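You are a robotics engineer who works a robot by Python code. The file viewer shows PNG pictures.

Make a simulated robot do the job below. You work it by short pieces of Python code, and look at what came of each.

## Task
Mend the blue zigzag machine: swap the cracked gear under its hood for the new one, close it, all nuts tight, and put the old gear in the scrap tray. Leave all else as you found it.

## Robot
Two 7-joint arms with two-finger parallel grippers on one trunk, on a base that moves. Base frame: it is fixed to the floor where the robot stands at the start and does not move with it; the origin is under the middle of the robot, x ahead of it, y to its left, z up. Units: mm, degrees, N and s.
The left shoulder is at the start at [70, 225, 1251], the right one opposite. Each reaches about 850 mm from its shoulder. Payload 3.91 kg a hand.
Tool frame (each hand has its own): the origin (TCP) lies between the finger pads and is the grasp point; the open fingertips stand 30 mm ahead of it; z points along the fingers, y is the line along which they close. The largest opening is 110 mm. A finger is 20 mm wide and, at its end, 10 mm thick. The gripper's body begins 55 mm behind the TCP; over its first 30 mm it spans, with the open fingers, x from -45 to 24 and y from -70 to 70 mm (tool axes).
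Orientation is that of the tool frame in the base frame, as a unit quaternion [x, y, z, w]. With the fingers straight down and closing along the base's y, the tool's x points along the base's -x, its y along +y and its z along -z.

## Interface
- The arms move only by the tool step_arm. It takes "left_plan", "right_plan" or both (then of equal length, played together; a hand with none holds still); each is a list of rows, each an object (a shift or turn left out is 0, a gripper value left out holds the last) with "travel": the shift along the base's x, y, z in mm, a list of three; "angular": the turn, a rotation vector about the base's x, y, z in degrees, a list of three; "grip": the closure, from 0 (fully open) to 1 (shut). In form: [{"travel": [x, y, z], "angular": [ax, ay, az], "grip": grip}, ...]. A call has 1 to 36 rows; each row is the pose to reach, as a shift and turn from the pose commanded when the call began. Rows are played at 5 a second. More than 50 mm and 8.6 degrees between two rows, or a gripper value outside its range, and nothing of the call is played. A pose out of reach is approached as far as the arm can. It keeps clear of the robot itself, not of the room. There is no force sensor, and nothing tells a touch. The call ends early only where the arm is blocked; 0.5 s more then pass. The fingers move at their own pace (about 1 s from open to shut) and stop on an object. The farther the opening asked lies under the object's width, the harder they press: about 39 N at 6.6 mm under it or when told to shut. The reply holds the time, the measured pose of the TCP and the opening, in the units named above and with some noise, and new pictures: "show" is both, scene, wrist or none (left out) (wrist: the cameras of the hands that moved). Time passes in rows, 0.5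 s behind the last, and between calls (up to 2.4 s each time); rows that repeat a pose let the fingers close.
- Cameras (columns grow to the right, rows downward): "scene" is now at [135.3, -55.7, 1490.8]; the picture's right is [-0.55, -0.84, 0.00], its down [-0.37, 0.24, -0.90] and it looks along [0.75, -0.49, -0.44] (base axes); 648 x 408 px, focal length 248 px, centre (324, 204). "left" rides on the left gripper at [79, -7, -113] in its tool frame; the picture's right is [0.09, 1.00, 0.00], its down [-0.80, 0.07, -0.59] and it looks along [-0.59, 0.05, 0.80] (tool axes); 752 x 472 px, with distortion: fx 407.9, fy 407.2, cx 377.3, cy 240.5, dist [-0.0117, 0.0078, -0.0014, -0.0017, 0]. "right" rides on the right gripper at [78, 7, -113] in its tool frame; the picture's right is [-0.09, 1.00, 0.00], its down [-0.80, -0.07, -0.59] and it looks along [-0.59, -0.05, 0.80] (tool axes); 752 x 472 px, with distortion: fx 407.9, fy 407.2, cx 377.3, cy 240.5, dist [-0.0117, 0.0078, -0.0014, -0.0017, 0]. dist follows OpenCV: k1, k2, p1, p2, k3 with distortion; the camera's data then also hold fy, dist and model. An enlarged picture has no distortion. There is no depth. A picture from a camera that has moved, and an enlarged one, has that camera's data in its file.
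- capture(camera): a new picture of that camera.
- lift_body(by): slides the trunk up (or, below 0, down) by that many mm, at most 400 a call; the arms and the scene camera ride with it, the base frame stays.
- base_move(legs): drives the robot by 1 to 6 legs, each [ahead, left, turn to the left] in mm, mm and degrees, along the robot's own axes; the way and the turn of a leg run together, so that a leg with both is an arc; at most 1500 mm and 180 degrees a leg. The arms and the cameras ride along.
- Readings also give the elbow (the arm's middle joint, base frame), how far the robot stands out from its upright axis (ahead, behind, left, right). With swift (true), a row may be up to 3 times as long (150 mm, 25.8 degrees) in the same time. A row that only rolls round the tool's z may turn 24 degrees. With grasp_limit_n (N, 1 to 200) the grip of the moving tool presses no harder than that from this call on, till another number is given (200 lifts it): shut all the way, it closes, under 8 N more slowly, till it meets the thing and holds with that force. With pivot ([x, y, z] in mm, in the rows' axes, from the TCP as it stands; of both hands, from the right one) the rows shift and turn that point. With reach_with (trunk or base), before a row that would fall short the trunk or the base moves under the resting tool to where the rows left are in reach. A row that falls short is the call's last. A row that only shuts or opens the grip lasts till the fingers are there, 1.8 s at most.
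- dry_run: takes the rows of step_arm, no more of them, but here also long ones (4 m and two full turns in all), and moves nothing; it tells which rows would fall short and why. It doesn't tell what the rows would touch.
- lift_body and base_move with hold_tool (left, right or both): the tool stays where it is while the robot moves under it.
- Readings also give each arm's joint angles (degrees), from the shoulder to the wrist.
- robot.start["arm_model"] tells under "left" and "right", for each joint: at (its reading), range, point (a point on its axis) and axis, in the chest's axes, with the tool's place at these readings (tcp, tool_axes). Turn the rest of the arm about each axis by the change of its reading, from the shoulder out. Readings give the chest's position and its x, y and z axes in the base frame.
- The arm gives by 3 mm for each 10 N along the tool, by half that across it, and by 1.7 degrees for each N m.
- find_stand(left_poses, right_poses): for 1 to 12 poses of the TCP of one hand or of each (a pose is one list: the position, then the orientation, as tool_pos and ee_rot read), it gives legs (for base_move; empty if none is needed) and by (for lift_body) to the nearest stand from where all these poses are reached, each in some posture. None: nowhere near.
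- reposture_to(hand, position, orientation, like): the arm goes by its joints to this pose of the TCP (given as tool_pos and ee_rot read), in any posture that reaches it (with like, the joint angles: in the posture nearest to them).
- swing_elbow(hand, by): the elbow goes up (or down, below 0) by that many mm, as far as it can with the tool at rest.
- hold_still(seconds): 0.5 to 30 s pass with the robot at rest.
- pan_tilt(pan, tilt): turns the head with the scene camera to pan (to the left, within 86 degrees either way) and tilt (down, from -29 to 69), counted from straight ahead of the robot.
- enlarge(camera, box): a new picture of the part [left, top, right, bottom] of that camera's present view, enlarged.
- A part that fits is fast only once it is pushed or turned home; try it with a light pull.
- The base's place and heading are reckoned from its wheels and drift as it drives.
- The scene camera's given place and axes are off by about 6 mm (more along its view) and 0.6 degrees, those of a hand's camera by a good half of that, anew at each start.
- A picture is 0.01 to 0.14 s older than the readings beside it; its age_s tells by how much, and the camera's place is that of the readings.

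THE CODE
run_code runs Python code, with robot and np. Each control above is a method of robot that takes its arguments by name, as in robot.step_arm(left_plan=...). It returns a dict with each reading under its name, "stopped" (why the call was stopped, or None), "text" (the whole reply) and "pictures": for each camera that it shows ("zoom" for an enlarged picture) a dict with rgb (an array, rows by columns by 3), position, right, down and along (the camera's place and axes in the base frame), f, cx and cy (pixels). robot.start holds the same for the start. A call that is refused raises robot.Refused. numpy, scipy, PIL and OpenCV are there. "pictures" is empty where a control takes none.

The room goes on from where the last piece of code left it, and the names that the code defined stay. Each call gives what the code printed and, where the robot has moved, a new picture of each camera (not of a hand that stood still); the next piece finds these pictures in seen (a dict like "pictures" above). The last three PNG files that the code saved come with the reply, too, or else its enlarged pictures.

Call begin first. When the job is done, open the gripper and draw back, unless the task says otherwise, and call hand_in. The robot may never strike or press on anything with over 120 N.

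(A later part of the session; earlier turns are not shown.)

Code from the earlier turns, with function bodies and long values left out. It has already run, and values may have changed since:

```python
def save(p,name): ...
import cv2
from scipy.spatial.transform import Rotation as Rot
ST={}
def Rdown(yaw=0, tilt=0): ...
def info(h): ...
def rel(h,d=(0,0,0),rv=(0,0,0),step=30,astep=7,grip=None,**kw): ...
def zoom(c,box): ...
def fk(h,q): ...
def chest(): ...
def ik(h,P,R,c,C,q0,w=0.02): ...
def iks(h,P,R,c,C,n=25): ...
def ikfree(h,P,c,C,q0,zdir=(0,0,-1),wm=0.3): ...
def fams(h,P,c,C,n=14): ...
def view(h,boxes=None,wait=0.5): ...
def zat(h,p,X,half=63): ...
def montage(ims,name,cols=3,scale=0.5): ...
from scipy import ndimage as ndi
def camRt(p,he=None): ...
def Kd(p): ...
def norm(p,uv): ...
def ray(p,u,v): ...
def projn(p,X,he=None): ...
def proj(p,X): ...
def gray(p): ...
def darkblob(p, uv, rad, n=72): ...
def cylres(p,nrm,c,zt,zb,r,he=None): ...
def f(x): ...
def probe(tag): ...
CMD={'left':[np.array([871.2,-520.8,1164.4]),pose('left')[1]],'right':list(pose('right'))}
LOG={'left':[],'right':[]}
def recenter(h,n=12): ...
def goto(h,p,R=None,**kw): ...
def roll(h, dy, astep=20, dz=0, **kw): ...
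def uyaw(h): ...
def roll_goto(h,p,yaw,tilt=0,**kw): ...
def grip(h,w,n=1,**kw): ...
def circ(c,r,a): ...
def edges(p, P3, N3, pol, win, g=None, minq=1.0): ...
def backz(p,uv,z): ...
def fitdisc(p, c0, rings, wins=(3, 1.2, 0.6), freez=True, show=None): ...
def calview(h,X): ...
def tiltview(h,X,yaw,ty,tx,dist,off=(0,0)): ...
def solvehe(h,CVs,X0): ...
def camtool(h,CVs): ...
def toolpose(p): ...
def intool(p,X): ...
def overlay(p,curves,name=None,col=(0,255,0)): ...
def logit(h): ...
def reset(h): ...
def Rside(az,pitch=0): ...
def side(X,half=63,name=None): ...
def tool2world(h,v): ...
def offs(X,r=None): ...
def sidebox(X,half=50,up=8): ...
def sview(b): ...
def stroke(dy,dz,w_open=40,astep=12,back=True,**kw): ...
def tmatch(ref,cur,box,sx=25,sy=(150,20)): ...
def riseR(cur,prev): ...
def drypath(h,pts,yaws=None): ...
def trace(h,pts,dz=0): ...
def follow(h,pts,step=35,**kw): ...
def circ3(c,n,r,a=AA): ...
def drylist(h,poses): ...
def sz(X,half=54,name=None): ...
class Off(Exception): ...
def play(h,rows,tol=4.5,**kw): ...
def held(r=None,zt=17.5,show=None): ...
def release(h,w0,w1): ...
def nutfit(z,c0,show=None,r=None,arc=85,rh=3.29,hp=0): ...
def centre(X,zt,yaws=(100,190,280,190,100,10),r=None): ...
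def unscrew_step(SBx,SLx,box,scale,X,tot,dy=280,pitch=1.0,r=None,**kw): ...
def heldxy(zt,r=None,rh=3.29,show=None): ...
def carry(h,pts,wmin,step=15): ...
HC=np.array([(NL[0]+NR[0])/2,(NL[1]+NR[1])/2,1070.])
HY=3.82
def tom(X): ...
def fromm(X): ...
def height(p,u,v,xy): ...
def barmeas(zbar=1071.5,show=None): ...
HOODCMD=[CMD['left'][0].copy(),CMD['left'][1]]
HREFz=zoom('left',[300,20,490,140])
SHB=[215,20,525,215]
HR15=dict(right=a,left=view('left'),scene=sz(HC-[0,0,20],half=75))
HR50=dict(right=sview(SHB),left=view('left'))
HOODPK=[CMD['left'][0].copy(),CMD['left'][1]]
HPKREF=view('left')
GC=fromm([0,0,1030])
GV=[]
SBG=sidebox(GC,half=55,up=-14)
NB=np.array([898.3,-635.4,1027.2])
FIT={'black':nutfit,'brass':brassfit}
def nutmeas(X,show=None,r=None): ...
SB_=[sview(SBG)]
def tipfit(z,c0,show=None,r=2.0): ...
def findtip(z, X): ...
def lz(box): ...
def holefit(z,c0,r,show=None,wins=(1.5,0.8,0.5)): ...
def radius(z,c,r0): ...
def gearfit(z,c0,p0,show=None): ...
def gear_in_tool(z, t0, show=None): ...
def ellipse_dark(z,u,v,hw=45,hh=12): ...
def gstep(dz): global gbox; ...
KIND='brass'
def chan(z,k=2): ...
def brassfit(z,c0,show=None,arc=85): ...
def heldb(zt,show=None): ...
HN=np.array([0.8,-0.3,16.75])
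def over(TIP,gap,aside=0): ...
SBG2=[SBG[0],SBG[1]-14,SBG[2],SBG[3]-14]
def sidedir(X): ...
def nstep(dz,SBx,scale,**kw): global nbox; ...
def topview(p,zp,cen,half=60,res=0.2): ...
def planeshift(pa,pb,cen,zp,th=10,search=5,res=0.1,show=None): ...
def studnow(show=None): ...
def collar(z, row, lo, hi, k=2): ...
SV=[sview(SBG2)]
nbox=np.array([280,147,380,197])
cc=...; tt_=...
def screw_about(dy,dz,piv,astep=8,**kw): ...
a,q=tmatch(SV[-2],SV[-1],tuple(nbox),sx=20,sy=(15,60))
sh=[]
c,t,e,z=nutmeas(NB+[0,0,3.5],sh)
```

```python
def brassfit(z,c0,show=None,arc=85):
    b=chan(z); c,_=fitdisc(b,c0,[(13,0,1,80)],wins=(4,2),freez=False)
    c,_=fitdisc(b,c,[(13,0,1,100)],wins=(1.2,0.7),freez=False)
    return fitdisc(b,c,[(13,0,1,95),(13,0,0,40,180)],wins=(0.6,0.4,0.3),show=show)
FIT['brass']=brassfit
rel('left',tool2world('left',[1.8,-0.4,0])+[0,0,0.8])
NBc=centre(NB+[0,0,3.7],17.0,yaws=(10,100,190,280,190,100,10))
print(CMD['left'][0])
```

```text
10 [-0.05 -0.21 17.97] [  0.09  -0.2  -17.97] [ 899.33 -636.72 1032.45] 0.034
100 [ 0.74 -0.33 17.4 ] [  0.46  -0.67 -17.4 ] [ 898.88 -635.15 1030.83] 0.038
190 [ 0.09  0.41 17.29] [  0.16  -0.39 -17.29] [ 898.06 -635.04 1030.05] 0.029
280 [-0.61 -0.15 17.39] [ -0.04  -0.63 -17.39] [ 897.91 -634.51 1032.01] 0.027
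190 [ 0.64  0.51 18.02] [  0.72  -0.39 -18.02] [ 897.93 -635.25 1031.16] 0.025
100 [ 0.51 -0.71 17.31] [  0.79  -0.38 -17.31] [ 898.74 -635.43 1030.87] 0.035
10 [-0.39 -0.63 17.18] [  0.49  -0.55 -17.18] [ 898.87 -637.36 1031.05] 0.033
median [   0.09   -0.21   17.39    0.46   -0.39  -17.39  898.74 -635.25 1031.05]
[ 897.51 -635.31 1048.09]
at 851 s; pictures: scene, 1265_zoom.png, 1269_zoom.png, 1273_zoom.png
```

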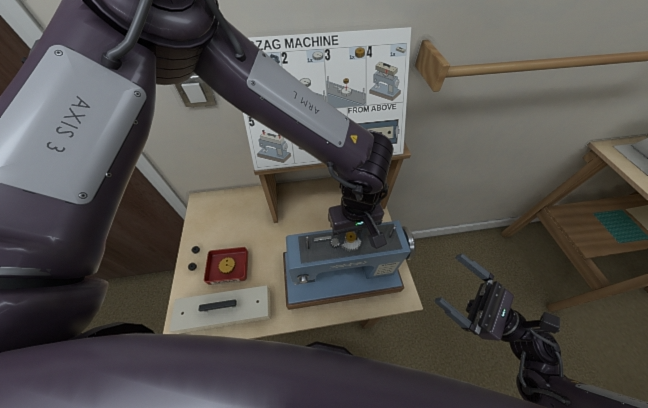

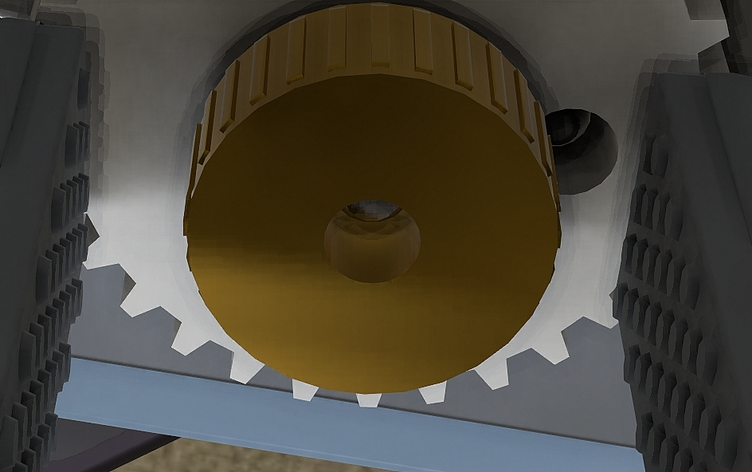

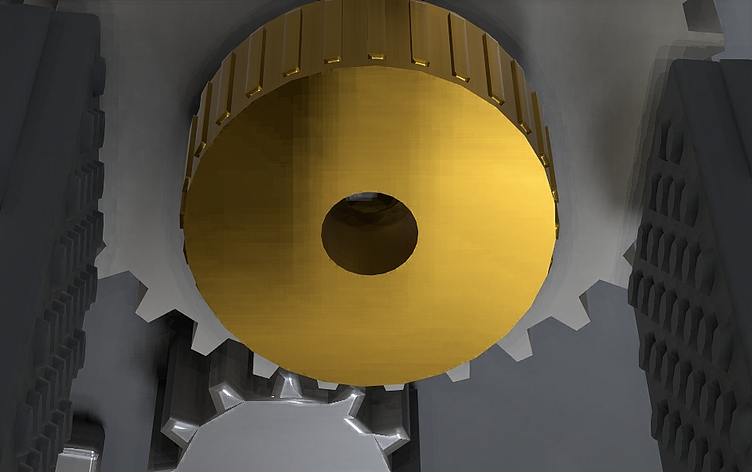

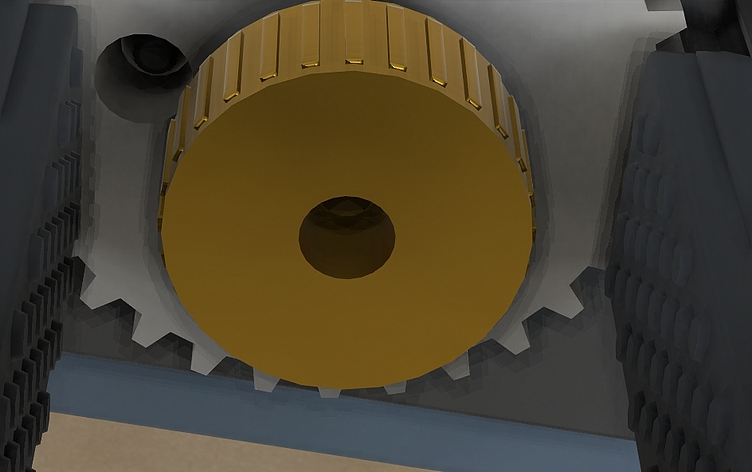

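```python
def screw_step(SBx,scale,dy=280,limit=20,refbox=None,follow_z=True):
    global nbox
    roll('left',dy,astep=22)
    grip('left',0,grasp_limit_n=limit); w0=ST['left_width']
    roll('left',-dy,astep=12,dz=-dy/360 if follow_z else 0)
    lag=LOG['left'][-1]; w1=ST['left_width']
    grip('left',40)
    SV.append(sview(SBx)); a,q=tmatch(SV[-2],SV[-1],tuple(nbox),sx=20,sy=(15,30)); nbox=nbox+np.round([a[0],a[1],a[0],a[1]]).astype(int)
    b=np.zeros(2)
    if refbox is not None: b,qb=tmatch(SV[-2],SV[-1],refbox,sx=12,sy=(10,10))
    print('down %.2f side %.2f q %.2f'%((a[1]-b[1])/scale,(a[0]-b[0])/scale,q),'ref',b,'w',w0,w1,'err',lag)
    return (a[1]-b[1])/scale
SV=[sview(SBG2)]; nbox=np.array([255,218,375,262]); RB=(90,340,200,430)
for k in range(4):
    d=screw_step(SBG2,7.4,refbox=RB)
    if d<0.45: break
montage([s['rgb'] for s in SV[-4:]],'a.png',cols=2,scale=0.8)
```

```text
down 0.78 side -0.13 q 0.92 ref [0.63 0.18] w 24.5 23.7 err [ 1.39 -0.24  0.19  0.25 -0.21 -0.02]
down 0.69 side 0.55 q 0.94 ref [-1.64 -0.99] w 24.8 23.5 err [ 1.79  0.46 -0.63  0.13 -0.22 -0.24]
down 0.75 side 0.01 q 0.92 ref [1.8  0.56] w 24.7 23.5 err [ 0.29 -0.64  1.34  0.13 -0.22 -0.02]
down 0.69 side 0.38 q 0.87 ref [-1.99 -0.06] w 24.6 23.5 err [ 0.99  0.66  0.12  0.13 -0.22 -0.24]
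at 897 s; pictures: scene, a.png
```

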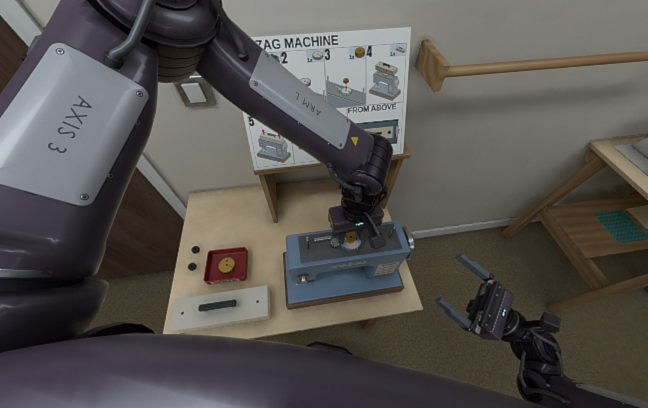

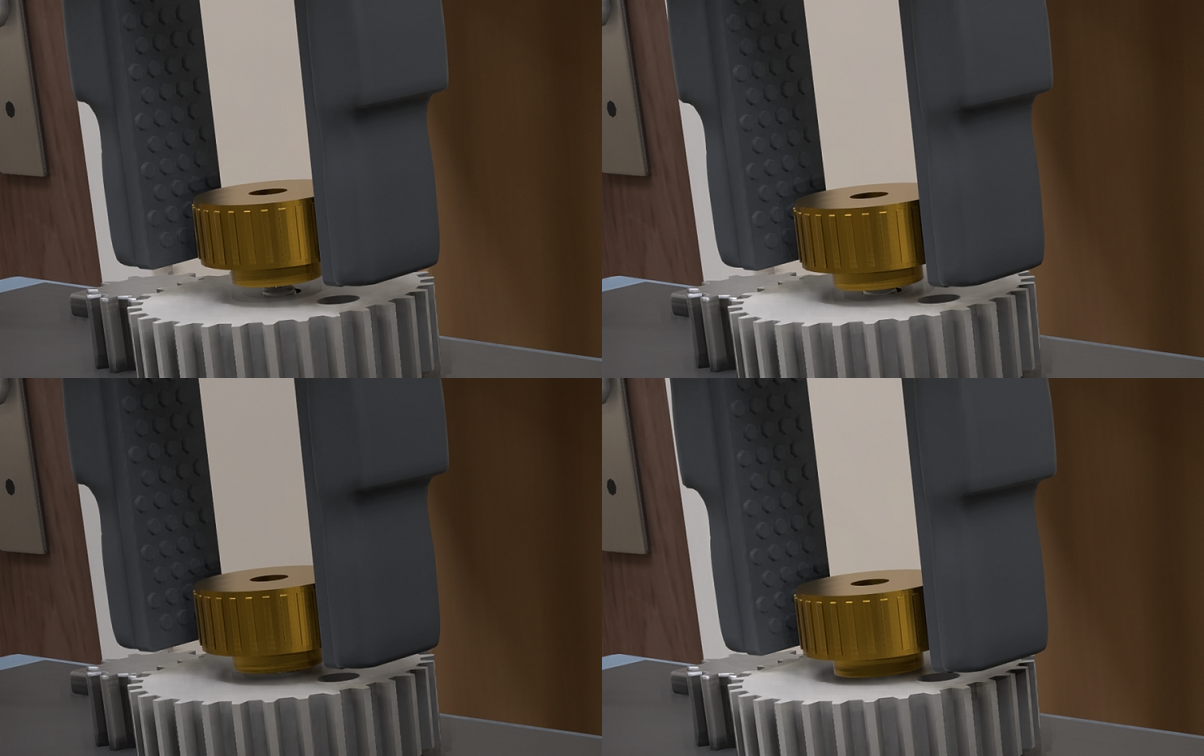

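```python
def ribstrip(zt,z=None):
    if z is None:
        p=view('left',wait=0.5); Rt,tt=toolpose(p); z=zat('left',p,tt+Rt@np.array([0,0,zt+5]),half=66)
    Rt,tt=toolpose(z); X=tt+Rt@np.array([0,0,zt]); b=chan(z) if KIND=='brass' else z
    c,e=fitdisc(b,X,[(13,0,1,50),(13,0,0,45,180)],wins=(2.5,1.2,0.6),freez=False)
    a=np.radians(np.arange(-48,48,0.25)); g=gray(z); S=[]
    for dz in np.arange(2.0,9.5,0.5):
        P=c+(np.c_[13.1*np.cos(a),13.1*np.sin(a),np.full(len(a),dz)])@Rt.T; uv=projn(z,P)
        S.append(ndi.map_coordinates(g,[uv[:,1],uv[:,0]],order=1,mode='nearest'))
    s=np.log(np.mean(S,0)+5); s=s-ndi.gaussian_filter1d(s,20); return s,intool(z,c),z
def ribshift(s0,s1,m=26):
    k=np.arange(-m,m+1); cc=[np.corrcoef(s0[40:-40],np.roll(s1,-i)[40:-40])[0,1] for i in k]; j=int(np.argmax(cc)); return k[j]*0.25,round(cc[j],2)
roll('left',280,astep=22)
t,w,e,c=offs(NB); print(t,w,c,e); ZH=t[2]
grip('left',0,grasp_limit_n=200); print(ST['left_width'])
s0,c0_,z0_=ribstrip(ZH); F=np.abs(np.fft.rfft(s0*np.hanning(len(s0)),1440)); print('ribs',np.argsort(-F[15:40])[:3]+15)
def creep(n,step,stop=25,dzrate=1/360):
    global s0
    slip=0
    for i in range(n):
        roll('left',-step,astep=min(step,10),dz=-step*dzrate if slip<3 else 0)
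        s1,c1,z1=ribstrip(ZH); d,q=ribshift(s0,s1); s0=s1; slip+=abs(d) if abs(d)>0.8 else 0
        print('yaw %.0f'%uyaw('left'),'rib',d,q,'slip',slip,'nut',c1[:2],'w',ST['left_width'],'lag %.2f'%LOG['left'][-1][5])
        if slip>=stop: break
    return slip,z1
slip,z1=creep(5,30,stop=2)
```

```text
[-0.25  0.28 17.72] [  0.35  -0.14 -17.72] [ 898.43 -636.5  1028.61] 0.02318021991390129
24.3
ribs [24 25 23]
yaw 260 rib -0.5 0.91 slip 0 nut [-0.44 -0.18] w 24.3 lag 0.02
yaw 230 rib 0.0 0.94 slip 0 nut [-0.47 -0.22] w 24.2 lag -0.10
yaw 200 rib -0.5 0.98 slip 0 nut [-0.46 -0.16] w 24.2 lag -0.08
yaw 170 rib 4.25 0.93 slip 4.25 nut [-0.08 -0.17] w 23.2 lag -0.10
at 908 s; pictures: scene, left, 1322_zoom.png, 1326_zoom.png, 1330_zoom.png
```

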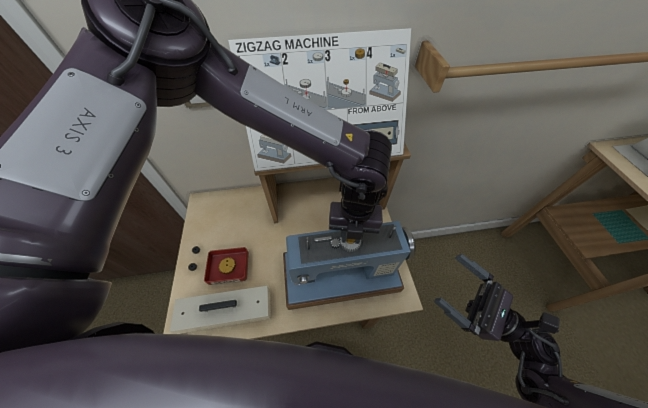

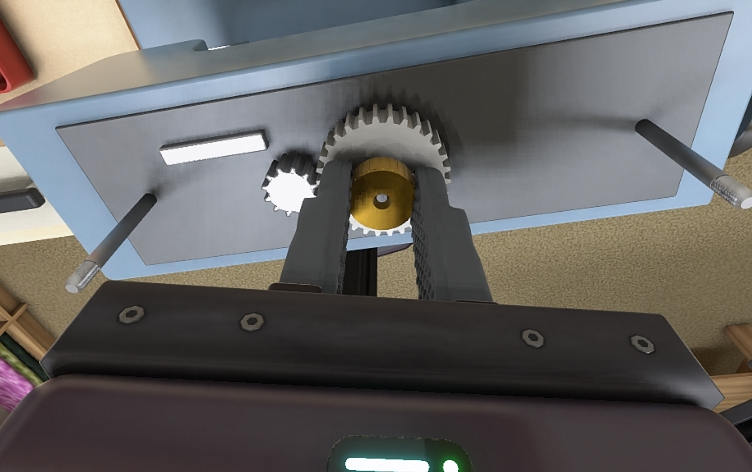

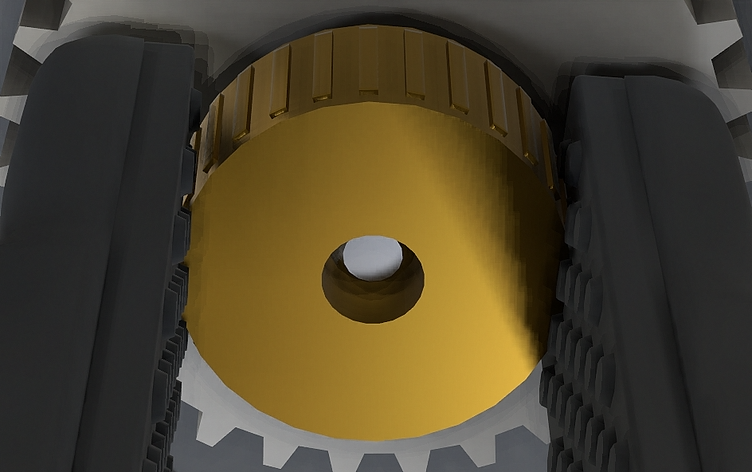

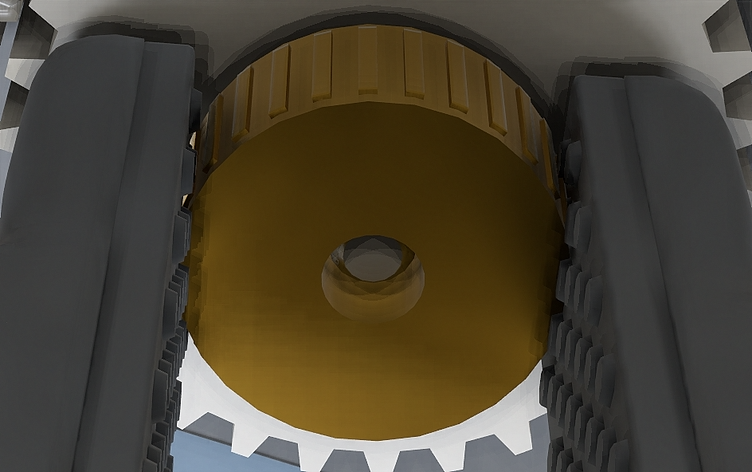

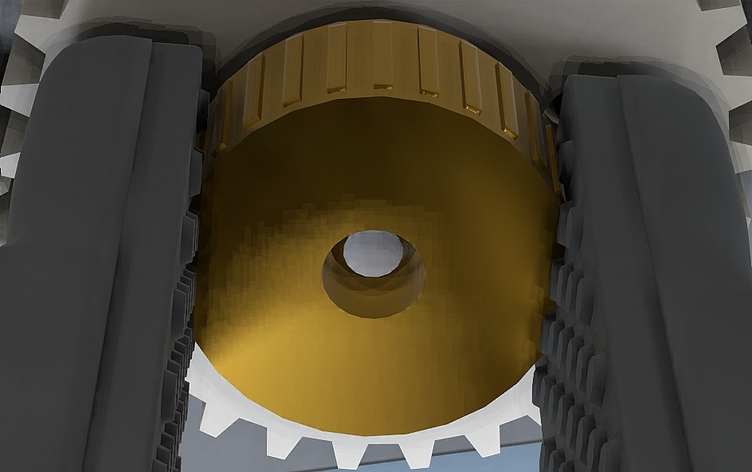

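```python
slip,z1=creep(14,4,stop=22); save(sview(SBG2),'a.png')
```

```text
yaw 166 rib 0.0 0.99 slip 0 nut [-0.08 -0.17] w 23.2 lag 0.22
yaw 162 rib 0.0 1.0 slip 0 nut [-0.08 -0.17] w 23.2 lag 0.28
yaw 158 rib 0.0 0.99 slip 0 nut [-0.08 -0.16] w 23.2 lag 0.21
yaw 154 rib 0.0 0.98 slip 0 nut [-0.09 -0.13] w 23.2 lag 0.23
yaw 150 rib 0.0 0.95 slip 0 nut [-0.07 -0.14] w 23.2 lag 0.09
yaw 146 rib -0.25 0.93 slip 0 nut [-0.09 -0.12] w 23.2 lag 0.28
yaw 142 rib 0.0 0.99 slip 0 nut [-0.08 -0.14] w 23.2 lag 0.30
yaw 138 rib -0.25 0.99 slip 0 nut [-0.07 -0.13] w 23.2 lag 0.31
yaw 134 rib -0.25 0.96 slip 0 nut [-0.08 -0.1 ] w 23.2 lag 0.46
yaw 130 rib 0.0 0.98 slip 0 nut [-0.07 -0.12] w 23.2 lag 0.31
yaw 126 rib 0.0 0.97 slip 0 nut [-0.07 -0.11] w 23.2 lag 0.25
yaw 122 rib -0.25 0.95 slip 0 nut [-0.05 -0.12] w 23.2 lag 0.26
yaw 118 rib 0.0 0.98 slip 0 nut [-0.08 -0.13] w 23.2 lag 0.25
yaw 114 rib 0.0 0.98 slip 0 nut [-0.09 -0.14] w 23.2 lag 0.08
at 923 s; pictures: scene, left, a.png
```

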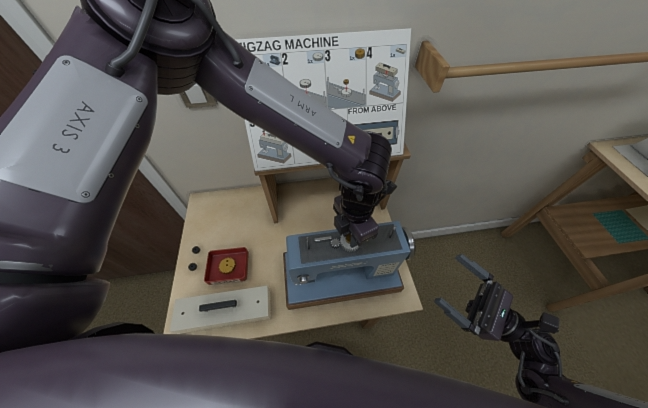

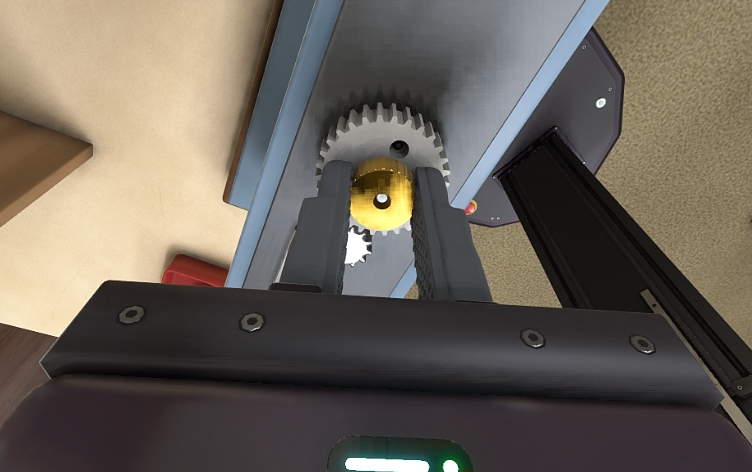

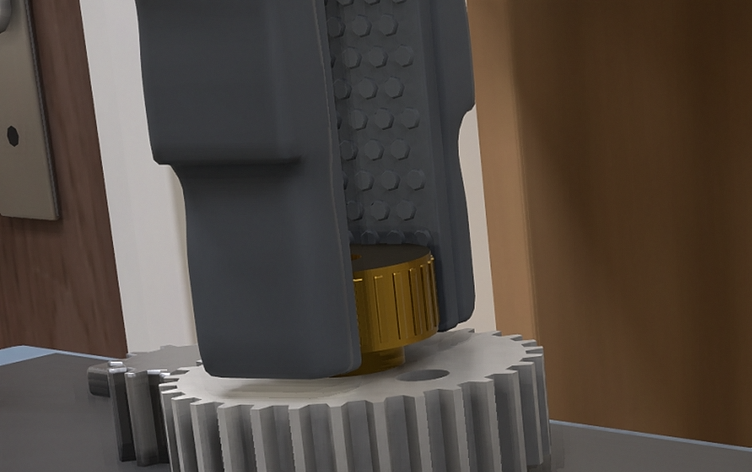

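```python
slip,z1=creep(20,5,stop=22); save(sview(SBG2),'a.png')
```

```text
yaw 109 rib -0.25 0.95 slip 0 nut [-0.09 -0.12] w 23.2 lag 0.54
yaw 104 rib 0.0 0.98 slip 0 nut [-0.08 -0.14] w 23.2 lag 0.22
yaw 99 rib 0.0 0.98 slip 0 nut [-0.09 -0.13] w 23.2 lag 0.33
yaw 94 rib 0.0 0.96 slip 0 nut [-0.1  -0.12] w 23.2 lag 0.62
yaw 89 rib 0.0 0.95 slip 0 nut [-0.09 -0.15] w 23.2 lag 0.51
yaw 84 rib -0.25 0.98 slip 0 nut [-0.07 -0.14] w 23.2 lag 0.32
yaw 79 rib 0.0 0.98 slip 0 nut [-0.08 -0.16] w 23.2 lag 0.61
yaw 74 rib 0.0 0.97 slip 0 nut [-0.07 -0.16] w 23.2 lag 0.63
yaw 69 rib 0.0 0.97 slip 0 nut [-0.09 -0.17] w 23.2 lag 0.64
yaw 64 rib -0.25 0.99 slip 0 nut [-0.07 -0.17] w 23.2 lag 0.84
yaw 59 rib 0.0 0.99 slip 0 nut [-0.08 -0.18] w 23.2 lag 0.59
yaw 54 rib 0.0 0.95 slip 0 nut [-0.09 -0.17] w 23.2 lag 0.67
yaw 49 rib 0.0 0.97 slip 0 nut [-0.1  -0.16] w 23.2 lag 0.69
yaw 44 rib 0.0 0.98 slip 0 nut [-0.09 -0.19] w 23.2 lag 0.77
yaw 39 rib -0.5 0.99 slip 0 nut [-0.15 -0.14] w 23.2 lag 0.62
yaw 34 rib 0.0 0.97 slip 0 nut [-0.16 -0.14] w 23.2 lag 0.80
yaw 29 rib 0.0 0.99 slip 0 nut [-0.15 -0.16] w 23.2 lag 0.80
yaw 24 rib 0.0 0.99 slip 0 nut [-0.16 -0.17] w 23.2 lag 0.60
yaw 19 rib -0.25 0.97 slip 0 nut [-0.16 -0.14] w 23.2 lag 1.04
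yaw 14 rib 0.0 0.96 slip 0 nut [-0.17 -0.14] w 23.3 lag 0.93
at 945 s; pictures: scene, left, a.png
```

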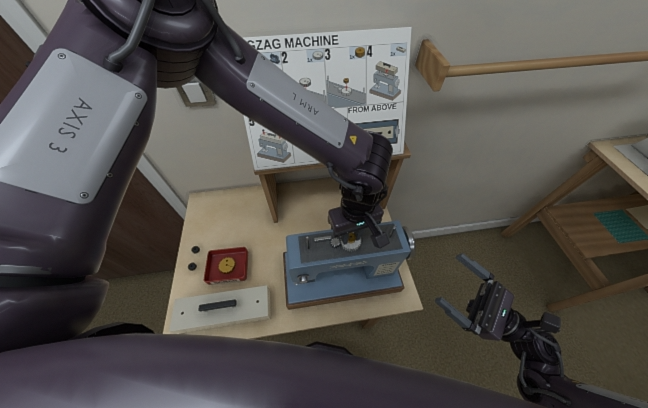

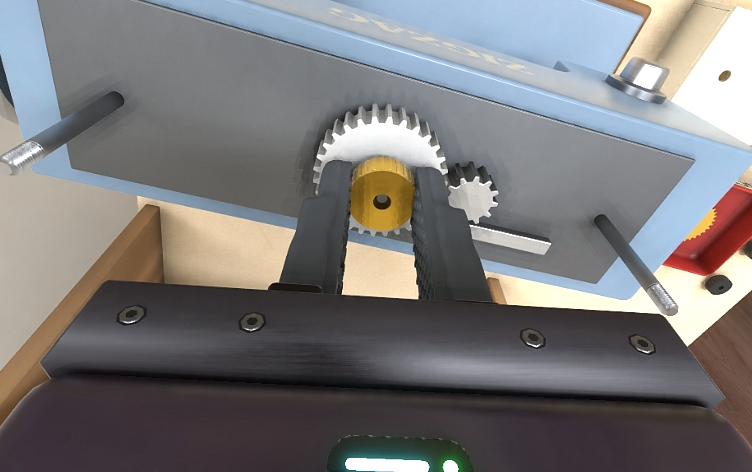

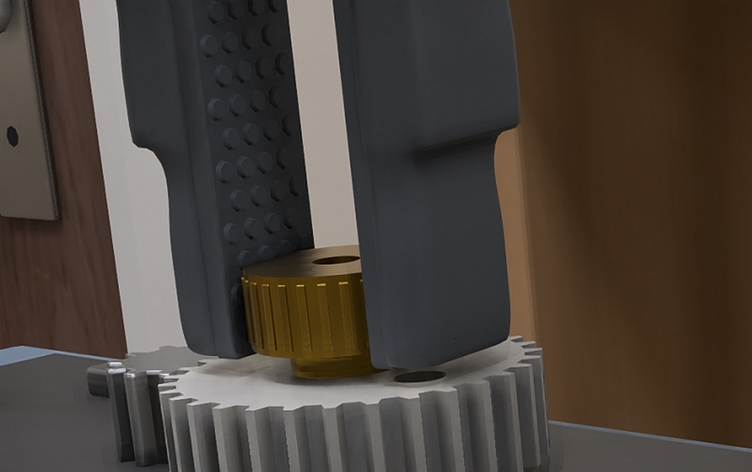

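```python
grip('left',40); roll('left',-4); print(LOG['left'][-1])
now=sview(SBG)
a,q=tmatch(SB_[0],now,(290,150,385,182),sx=15,sy=(15,15)); b,qb=tmatch(SB_[0],now,(90,255,150,370),sx=10,sy=(10,10)); b2,qb2=tmatch(SB_[0],now,(0,380,200,470),sx=10,sy=(10,2))
print('nut',a,q,'pinion',b,qb,'edge',b2,qb2,'lower than at first by',(a[1]-b[1])/7.4)
montage([SB_[0]['rgb'],now['rgb']],'a.png',cols=2,scale=1)
```

```text
[ 1.09 -0.14  1.69  0.12 -0.1  -0.02]
nut [0.36 2.94] 0.9861529 pinion [0.6  1.73] 0.97057915 edge [0 2] 0.96534306 lower than at first by 0.1637492676240367
at 946 s; pictures: scene, left, a.png
```

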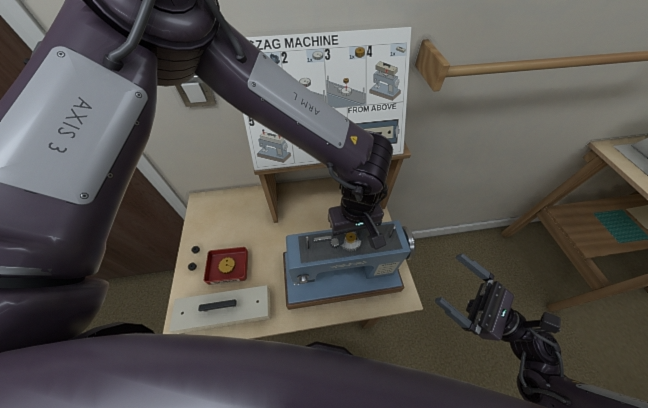

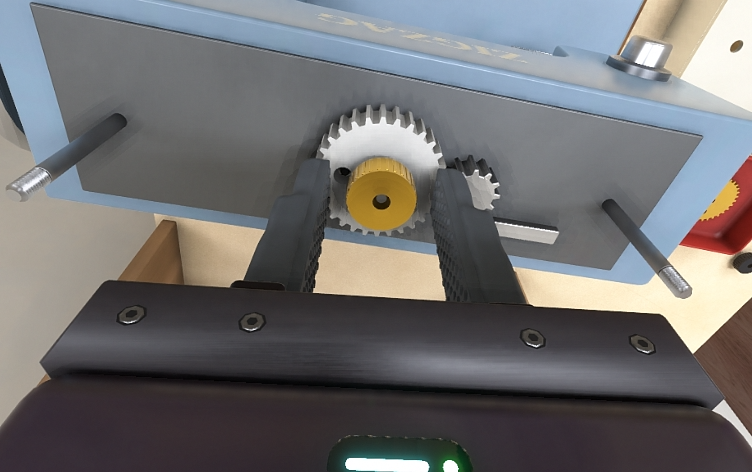

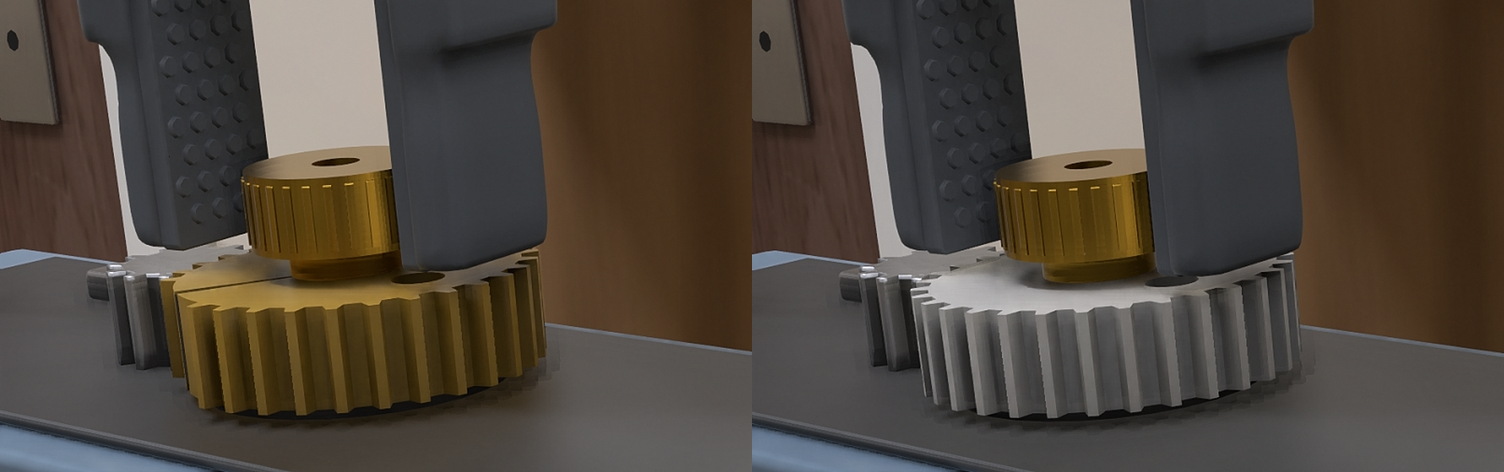

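```python
def tipdepth(z,X,show=None,d0=3.0):
    if KIND=='brass':
        c,_=fitdisc(z,X,[(3.29,0,1,70)],wins=(2,1.2),freez=False)
        c,e=fitdisc(z,c,[(3.29,0,1,110),(13,0,0,85),(13,0,0,40,180)],wins=(0.7,0.4,0.3),show=show)
    else: c,e=nutfit(z,X,show=show)
    t,e2=fitdisc(z,c-[0,0,d0],[(2.0,0,-1,100)],wins=(0.9,0.5,0.3),freez=False,show=show)
    o=camRt(z)[1]; h=np.linalg.norm(c[:2]-o[:2]); u=(c[:2]-o[:2])/h
    r=(t[:2]-o[:2])@u
    return c[2]-(o[2]+(t[2]-o[2])*h/r),e,e2
sh=[]
old=[tipdepth(z,NB,sh) for p,z in GV]; print(np.array(old).T,np.mean(old,0))
rel('left',(0,0,30),step=10); grip('left',70)
GV2=[]
for yaw in (15,94,184,274):
    roll_goto('left',[GC[0],GC[1],1100],yaw)
    p=view('left'); z=zat('left',p,GC-[0,0,12],half=120); GV2.append((p,z))
new=[tipdepth(z,NB,sh) for p,z in GV2]; print(np.array(new).T,np.mean(new,0))
montage([s[150:350,280:480] for s in sh],'a.png',cols=8,scale=0.9); save(GV2[1][1],'b.png')
```

```text
[[3.04 3.09 3.02 3.05]
 [0.05 0.05 0.06 0.06]
 [0.01 0.01 0.01 0.01]] [3.05 0.05 0.01]
[[2.91 2.86 2.88 2.95]
 [0.05 0.05 0.07 0.06]
 [0.01 0.01 0.01 0.01]] [2.9  0.06 0.01]
at 956 s; pictures: scene, left, a.png, b.png
```

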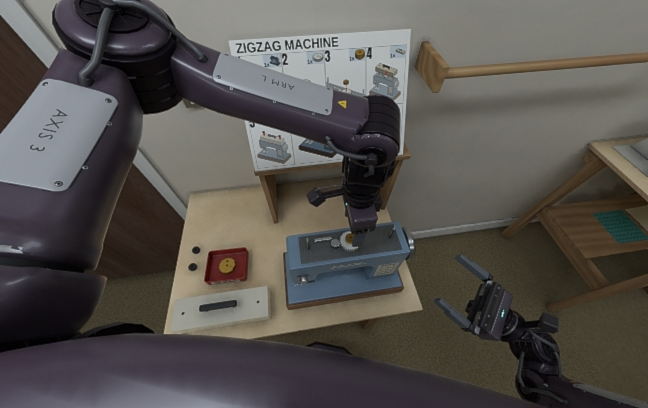

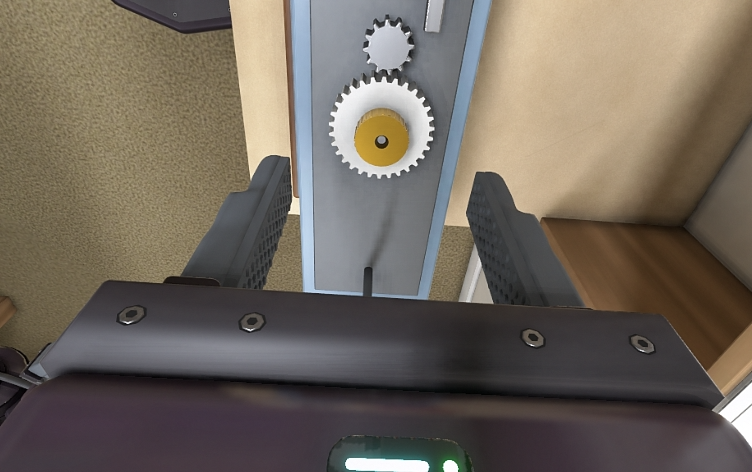

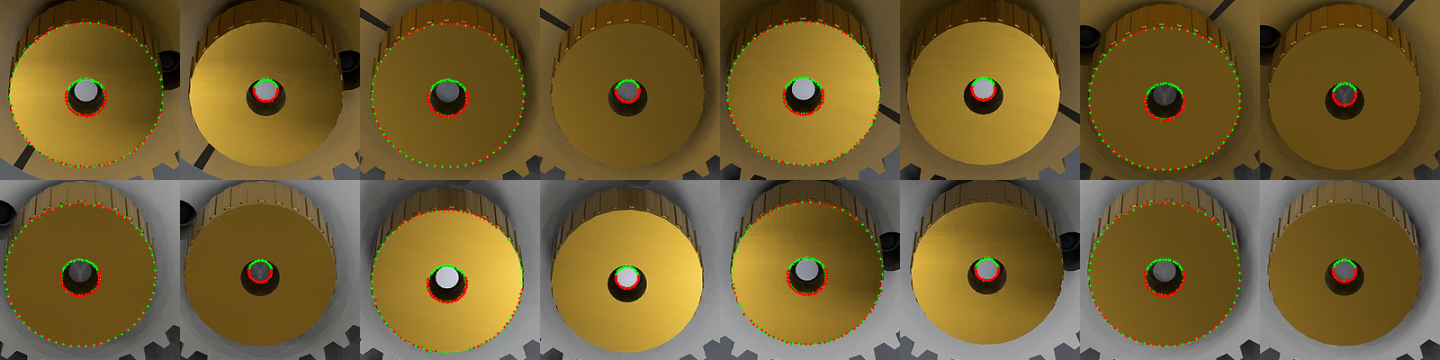

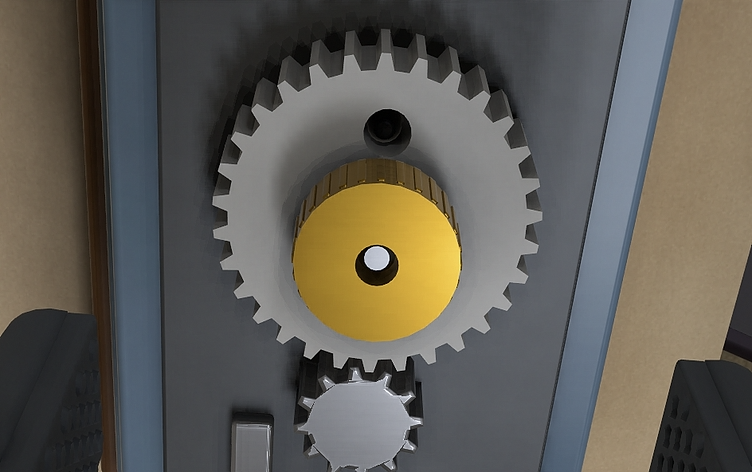

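```python
grip('left',42)
goto('left',[898,-600,1115],Rdown(270+HY))
follow('left',[[915,-460,1112],[935,-400,1100],[940,-350,1030],[930,-300,930],[HOODPK[0][0],HOODPK[0][1],905]],step=25)
goto('left',HOODPK[0]+[0,0,10],Rdown(270+HY),step=12); info('left')
ZB=759.7+1071.5-994
print(barmeas(ZB)[0])
goto('left',HOODPK[0],step=4)
HBX=[300,20,490,140]
for k in range(3):
    m,_=barmeas(ZB); cur=zoom('left',HBX); a,q=tmatch(HREFz,cur,(240,120,520,260),sx=40,sy=(60,60)); print(m,a,q,toolpose(view('left'))[1],toolpose(HPKREF)[1])
    dx=-a[1]/15.5
    if abs(m['y']+0.2)<0.35 and abs(dx)<0.5: break
    rel('left',tool2world('left',[dx,m['y']+0.2,0]))
montage([HREFz['rgb'],cur['rgb']],'a.png',cols=2,scale=0.7)
```

```text
left p [ 813.3 -256.5  851.1] yaw -86.1 z [-0.2  0.1] w 42.2 q [61.5, 73.5, -123.5, 109.9, -32.2, -24.9, 44.1] elb [768.1, -68.6, 1339.4] stop None
{'y': np.float64(-0.64), 'ang': np.float64(0.05), 'w': np.float64(17.38)}
{'y': np.float64(-2.77), 'ang': np.float64(0.12), 'w': np.float64(17.79)} [-31.82  -3.01] 0.9781072 [ 811.59 -255.93  843.26] [ 810.37 -256.44  842.2 ]
{'y': np.float64(-0.27), 'ang': np.float64(0.18), 'w': np.float64(17.75)} [2.13 1.73] 0.9763785 [ 809.57 -256.25  843.71] [ 810.37 -256.44  842.2 ]
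at 969 s; pictures: scene, left, a.png
```

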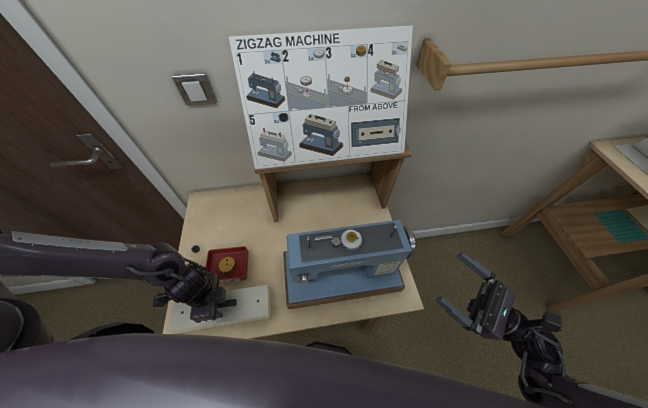

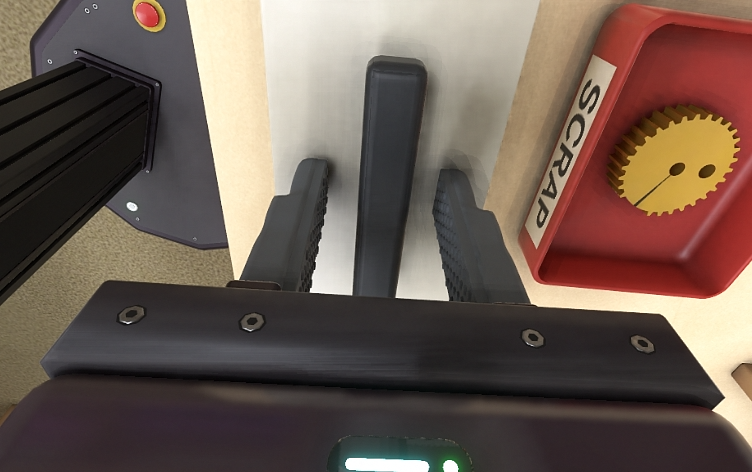

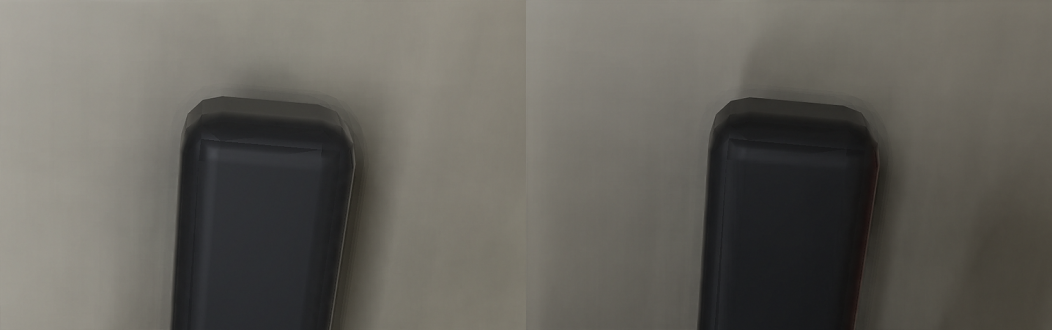

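```python
grip('left',0,grasp_limit_n=200); print(ST['left_width'])
rel('left',(0,0,15),step=4); cur=zoom('left',HBX); print(tmatch(HREFz,cur,(240,120,520,260),sx=40,sy=(60,60)))
carry('left',[[812,-256,900],[930,-280,905],[940,-285,1000],[950,-295,1092],[950,-340,1105],[945,-360,1158],[915,-480,1162],list(HOODCMD[0]+[0,0,82])],15,step=18)
cur=zoom('left',HBX); print(tmatch(HREFz,cur,(240,120,520,260),sx=40,sy=(60,60)))
p=view('left'); print(toolpose(p)[1],CMD['left'][0],np.mean(LOG['left'][-4:],0), (CMD['left'][1]*HOODCMD[1].inv()).as_rotvec(degrees=True))
save(sview([215,20,525,215]),'a.png')
```

```text
17.7
(array([ 1.38, -1.56]), np.float32(0.9755593))
[ 812. -256.  900.] 17.7 [65.2, 81.8, -119.7, 118.7, -40.4, -26.4, 44.6]
[ 930. -280.  905.] 17.7 [70.1, 68.0, -112.3, 101.5, -50.8, -14.9, 48.7]
[ 940. -285. 1000.] 17.7 [79.3, 75.1, -104.6, 111.9, -67.5, -11.8, 53.9]
[ 950. -295. 1092.] 17.7 [89.7, 76.6, -98.5, 117.3, -82.1, -4.2, 59.4]
[ 950. -340. 1105.] 17.7 [100.0, 68.7, -107.4, 119.0, -81.2, -0.9, 68.7]
[ 945. -360. 1158.] 17.7 [120.0, 63.5, -119.7, 122.6, -81.0, 9.4, 75.5]
[ 915. -480. 1162.] 17.7 [117.4, 41.2, -115.0, 122.1, -73.9, 13.7, 97.4]
[ 897. -635. 1160.] 17.7 [112.3, 11.9, -108.9, 102.7, -71.5, 18.0, 109.2]
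(array([ 0.92, -1.32]), np.float32(0.96893823))
[ 895.47 -636.85 1160.11] [ 897.1  -635.34 1160.  ] [ 0.12  0.41  1.    0.06 -0.02 -0.01] [-0.  0.  0.]
at 986 s; pictures: scene, left, a.png
```

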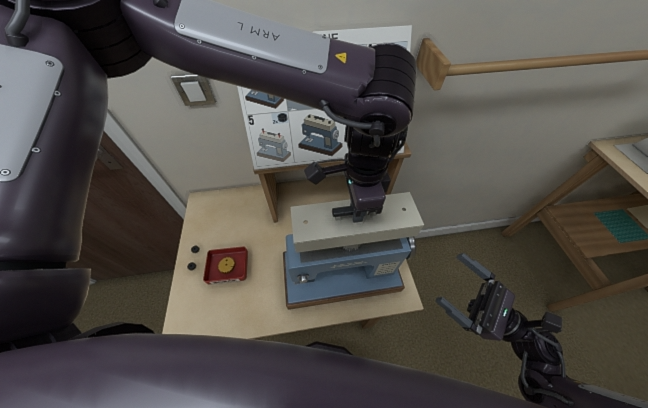

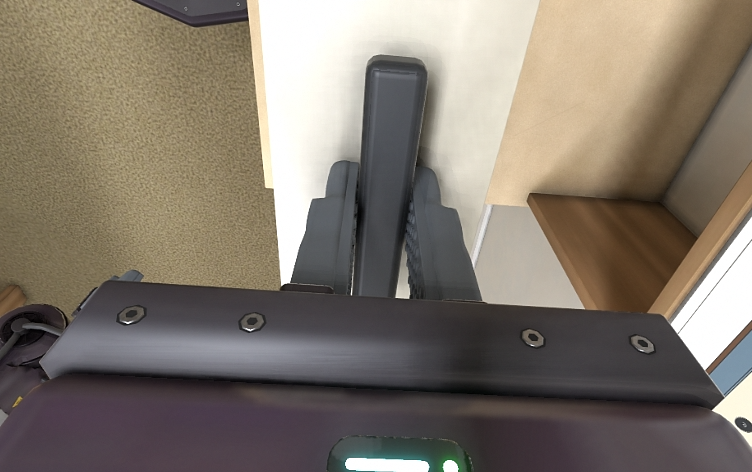

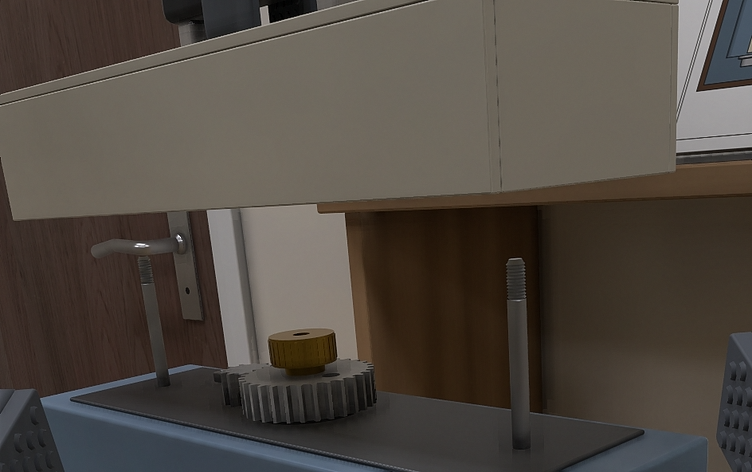

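```python
goto('left',HOODCMD[0]+[0,0,50],step=6); print(LOG['left'][-1])
cur=sview(SHB)
montage([HR50['right']['rgb'],cur['rgb']],'a.png',cols=2,scale=1)
def vedge(z,row,lo,hi,n=12):
    g=ndi.gaussian_filter(gray(z),1.0)[row-n:row+n]; d=np.abs(np.gradient(g,axis=1))[:,lo:hi]
    j=d.argmax(1); out=[]
    for r_,i in enumerate(j):
        a,b=max(i-2,0),min(i+3,d.shape[1]); out.append(lo+(d[r_,a:b]*np.arange(a,b)).sum()/d[r_,a:b].sum())
    return np.median(out)
for n,b in dict(hoodR=(640,200,700,290),hoodN=(470,240,530,320),hoodL=(4,200,60,300),bodyR=(660,420,715,468),bodyL=(25,385,120,420),stud=(495,330,545,455)).items():
    print(n,tmatch(HR50['right'],cur,b,sx=min(15,b[0]),sy=(15,3 if b[3]>450 else 15)))
```

```text
[ 1.6   2.29  1.7  -0.17  0.16 -0.01]
hoodR (array([ 3.87, -1.59]), np.float32(0.9936298))
hoodN (array([ 5.06, -2.17]), np.float32(0.8823098))
hoodL (array([ 4.  , -0.12]), np.float32(0.9540474))
bodyR (array([-0.89, -0.05]), np.float32(0.9830646))
bodyL (array([-0.3 , -0.09]), np.float32(0.99046963))
stud (array([-0.83, -0.14]), np.float32(0.9883943))
at 987 s; pictures: scene, left, a.png
```

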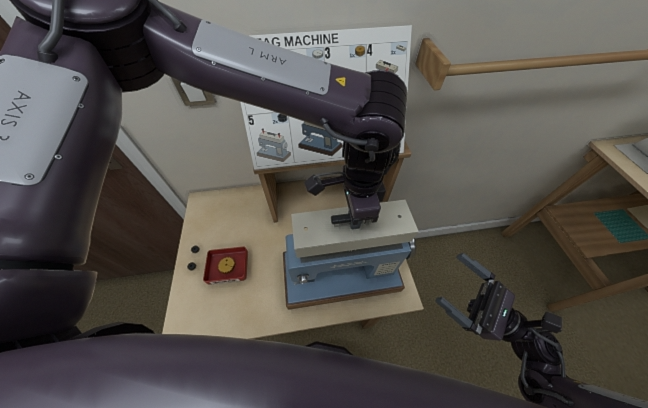

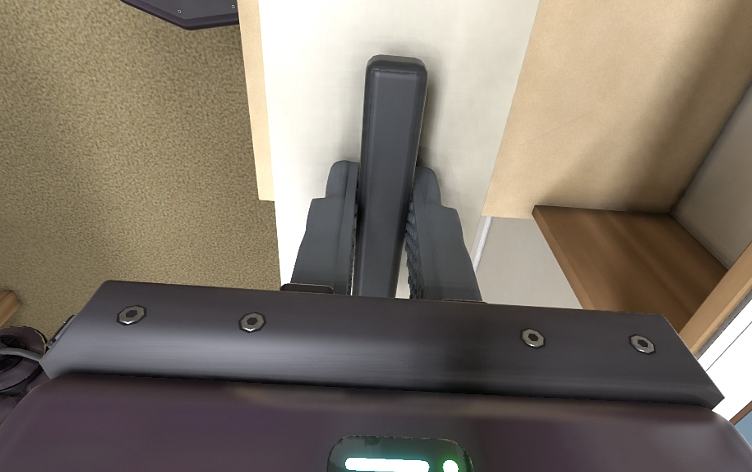

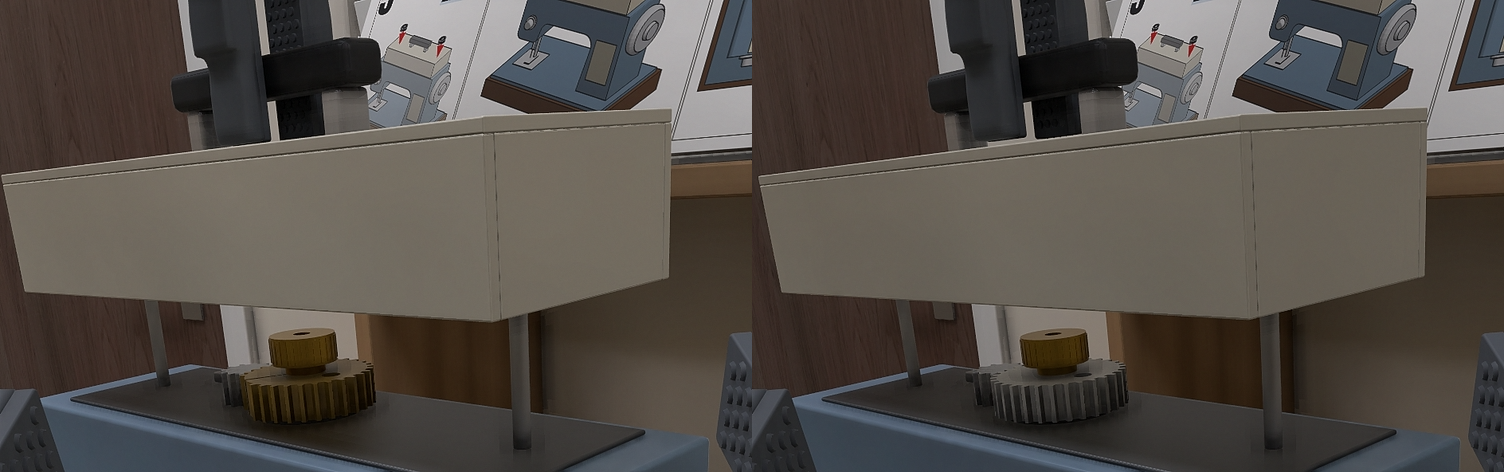

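```python
rel('left',-1.5*sidedir(HC)); rel('left',(0,0,-30),step=5); print(LOG['left'][-1],CMD['left'][0]-HOODCMD[0])
def hoodcheck(hup):
    cur=sview(SHB); sc_=sz(HC-[0,0,20],half=75); ref=HR15['scene']
    def ps(cen,za,zb,th):
        A=topview(ref,za,cen,th,0.1); B=topview(sc_,zb,cen,th+7,0.1)
        f=lambda I: (lambda g: ndi.gaussian_filter(g,3)-ndi.gaussian_filter(g,30))(I.astype(np.float32).mean(2))
        M=cv2.matchTemplate(f(B),f(A),cv2.TM_CCOEFF_NORMED); j,i=np.unravel_index(M.argmax(),M.shape); return np.array([i*0.1-7,j*0.1-7]),round(float(M.max()),2)
    out={}
    for n,(X,za,zb) in dict(cFL=([-44,138,0],1058,1043+hup),cBL=([44,138,0],1058,1043+hup),cFR=([-44,-138,0],1058,1043+hup),cBR=([44,-138,0],1058,1043+hup),knob=([-62,125,0],915,915),bodyL=([-45,160,0],994,994),text=([-47,0,0],965,965)).items():
        X=fromm(X); X[2]=za; out[n]=ps(X,za,zb,14); print(n,out[n])
    return cur,sc_
cur,sc_=hoodcheck(20.5)
montage([HR15['scene']['rgb'],sc_['rgb']],'a.png',cols=2,scale=1.1); montage([HR15['right']['rgb'],cur['rgb']],'b.png',cols=2,scale=1)
for n,b in dict(hoodR=(640,215,700,260),hoodN=(470,390,530,460),hoodL=(12,245,70,300),bodyR=(675,420,715,468),bodyL=(25,385,80,420)).items():
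    print(n,tmatch(HR15['right'],cur,b,sx=min(12,b[0]),sy=(30,3 if b[3]>450 else 15)))
```

```text
[ 0.42  1.32  1.2  -0.17  0.16 -0.01] [-1.22  0.87 20.  ]
cFL (array([-0.9,  2.2]), 0.95)
cBL (array([-0.8,  2.2]), 0.92)
cFR (array([-2.8,  2.9]), 0.73)
cBR (array([-0.5,  1.5]), 0.99)
knob (array([0. , 0.2]), 0.39)
bodyL (array([ 0. , -0.3]), 0.98)
text (array([-0.2,  0.1]), 0.92)
hoodR (array([ -6.31, -20.38]), np.float32(0.94118637))
hoodN (array([ -7.82, -21.94]), np.float32(0.9454457))
hoodL (array([ -5.6 , -12.15]), np.float32(0.93193924))
bodyR (array([0.81, 0.31]), np.float32(0.9460278))
bodyL (array([0.27, 0.23]), np.float32(0.98177594))
at 989 s; pictures: scene, left, a.png, b.png
```

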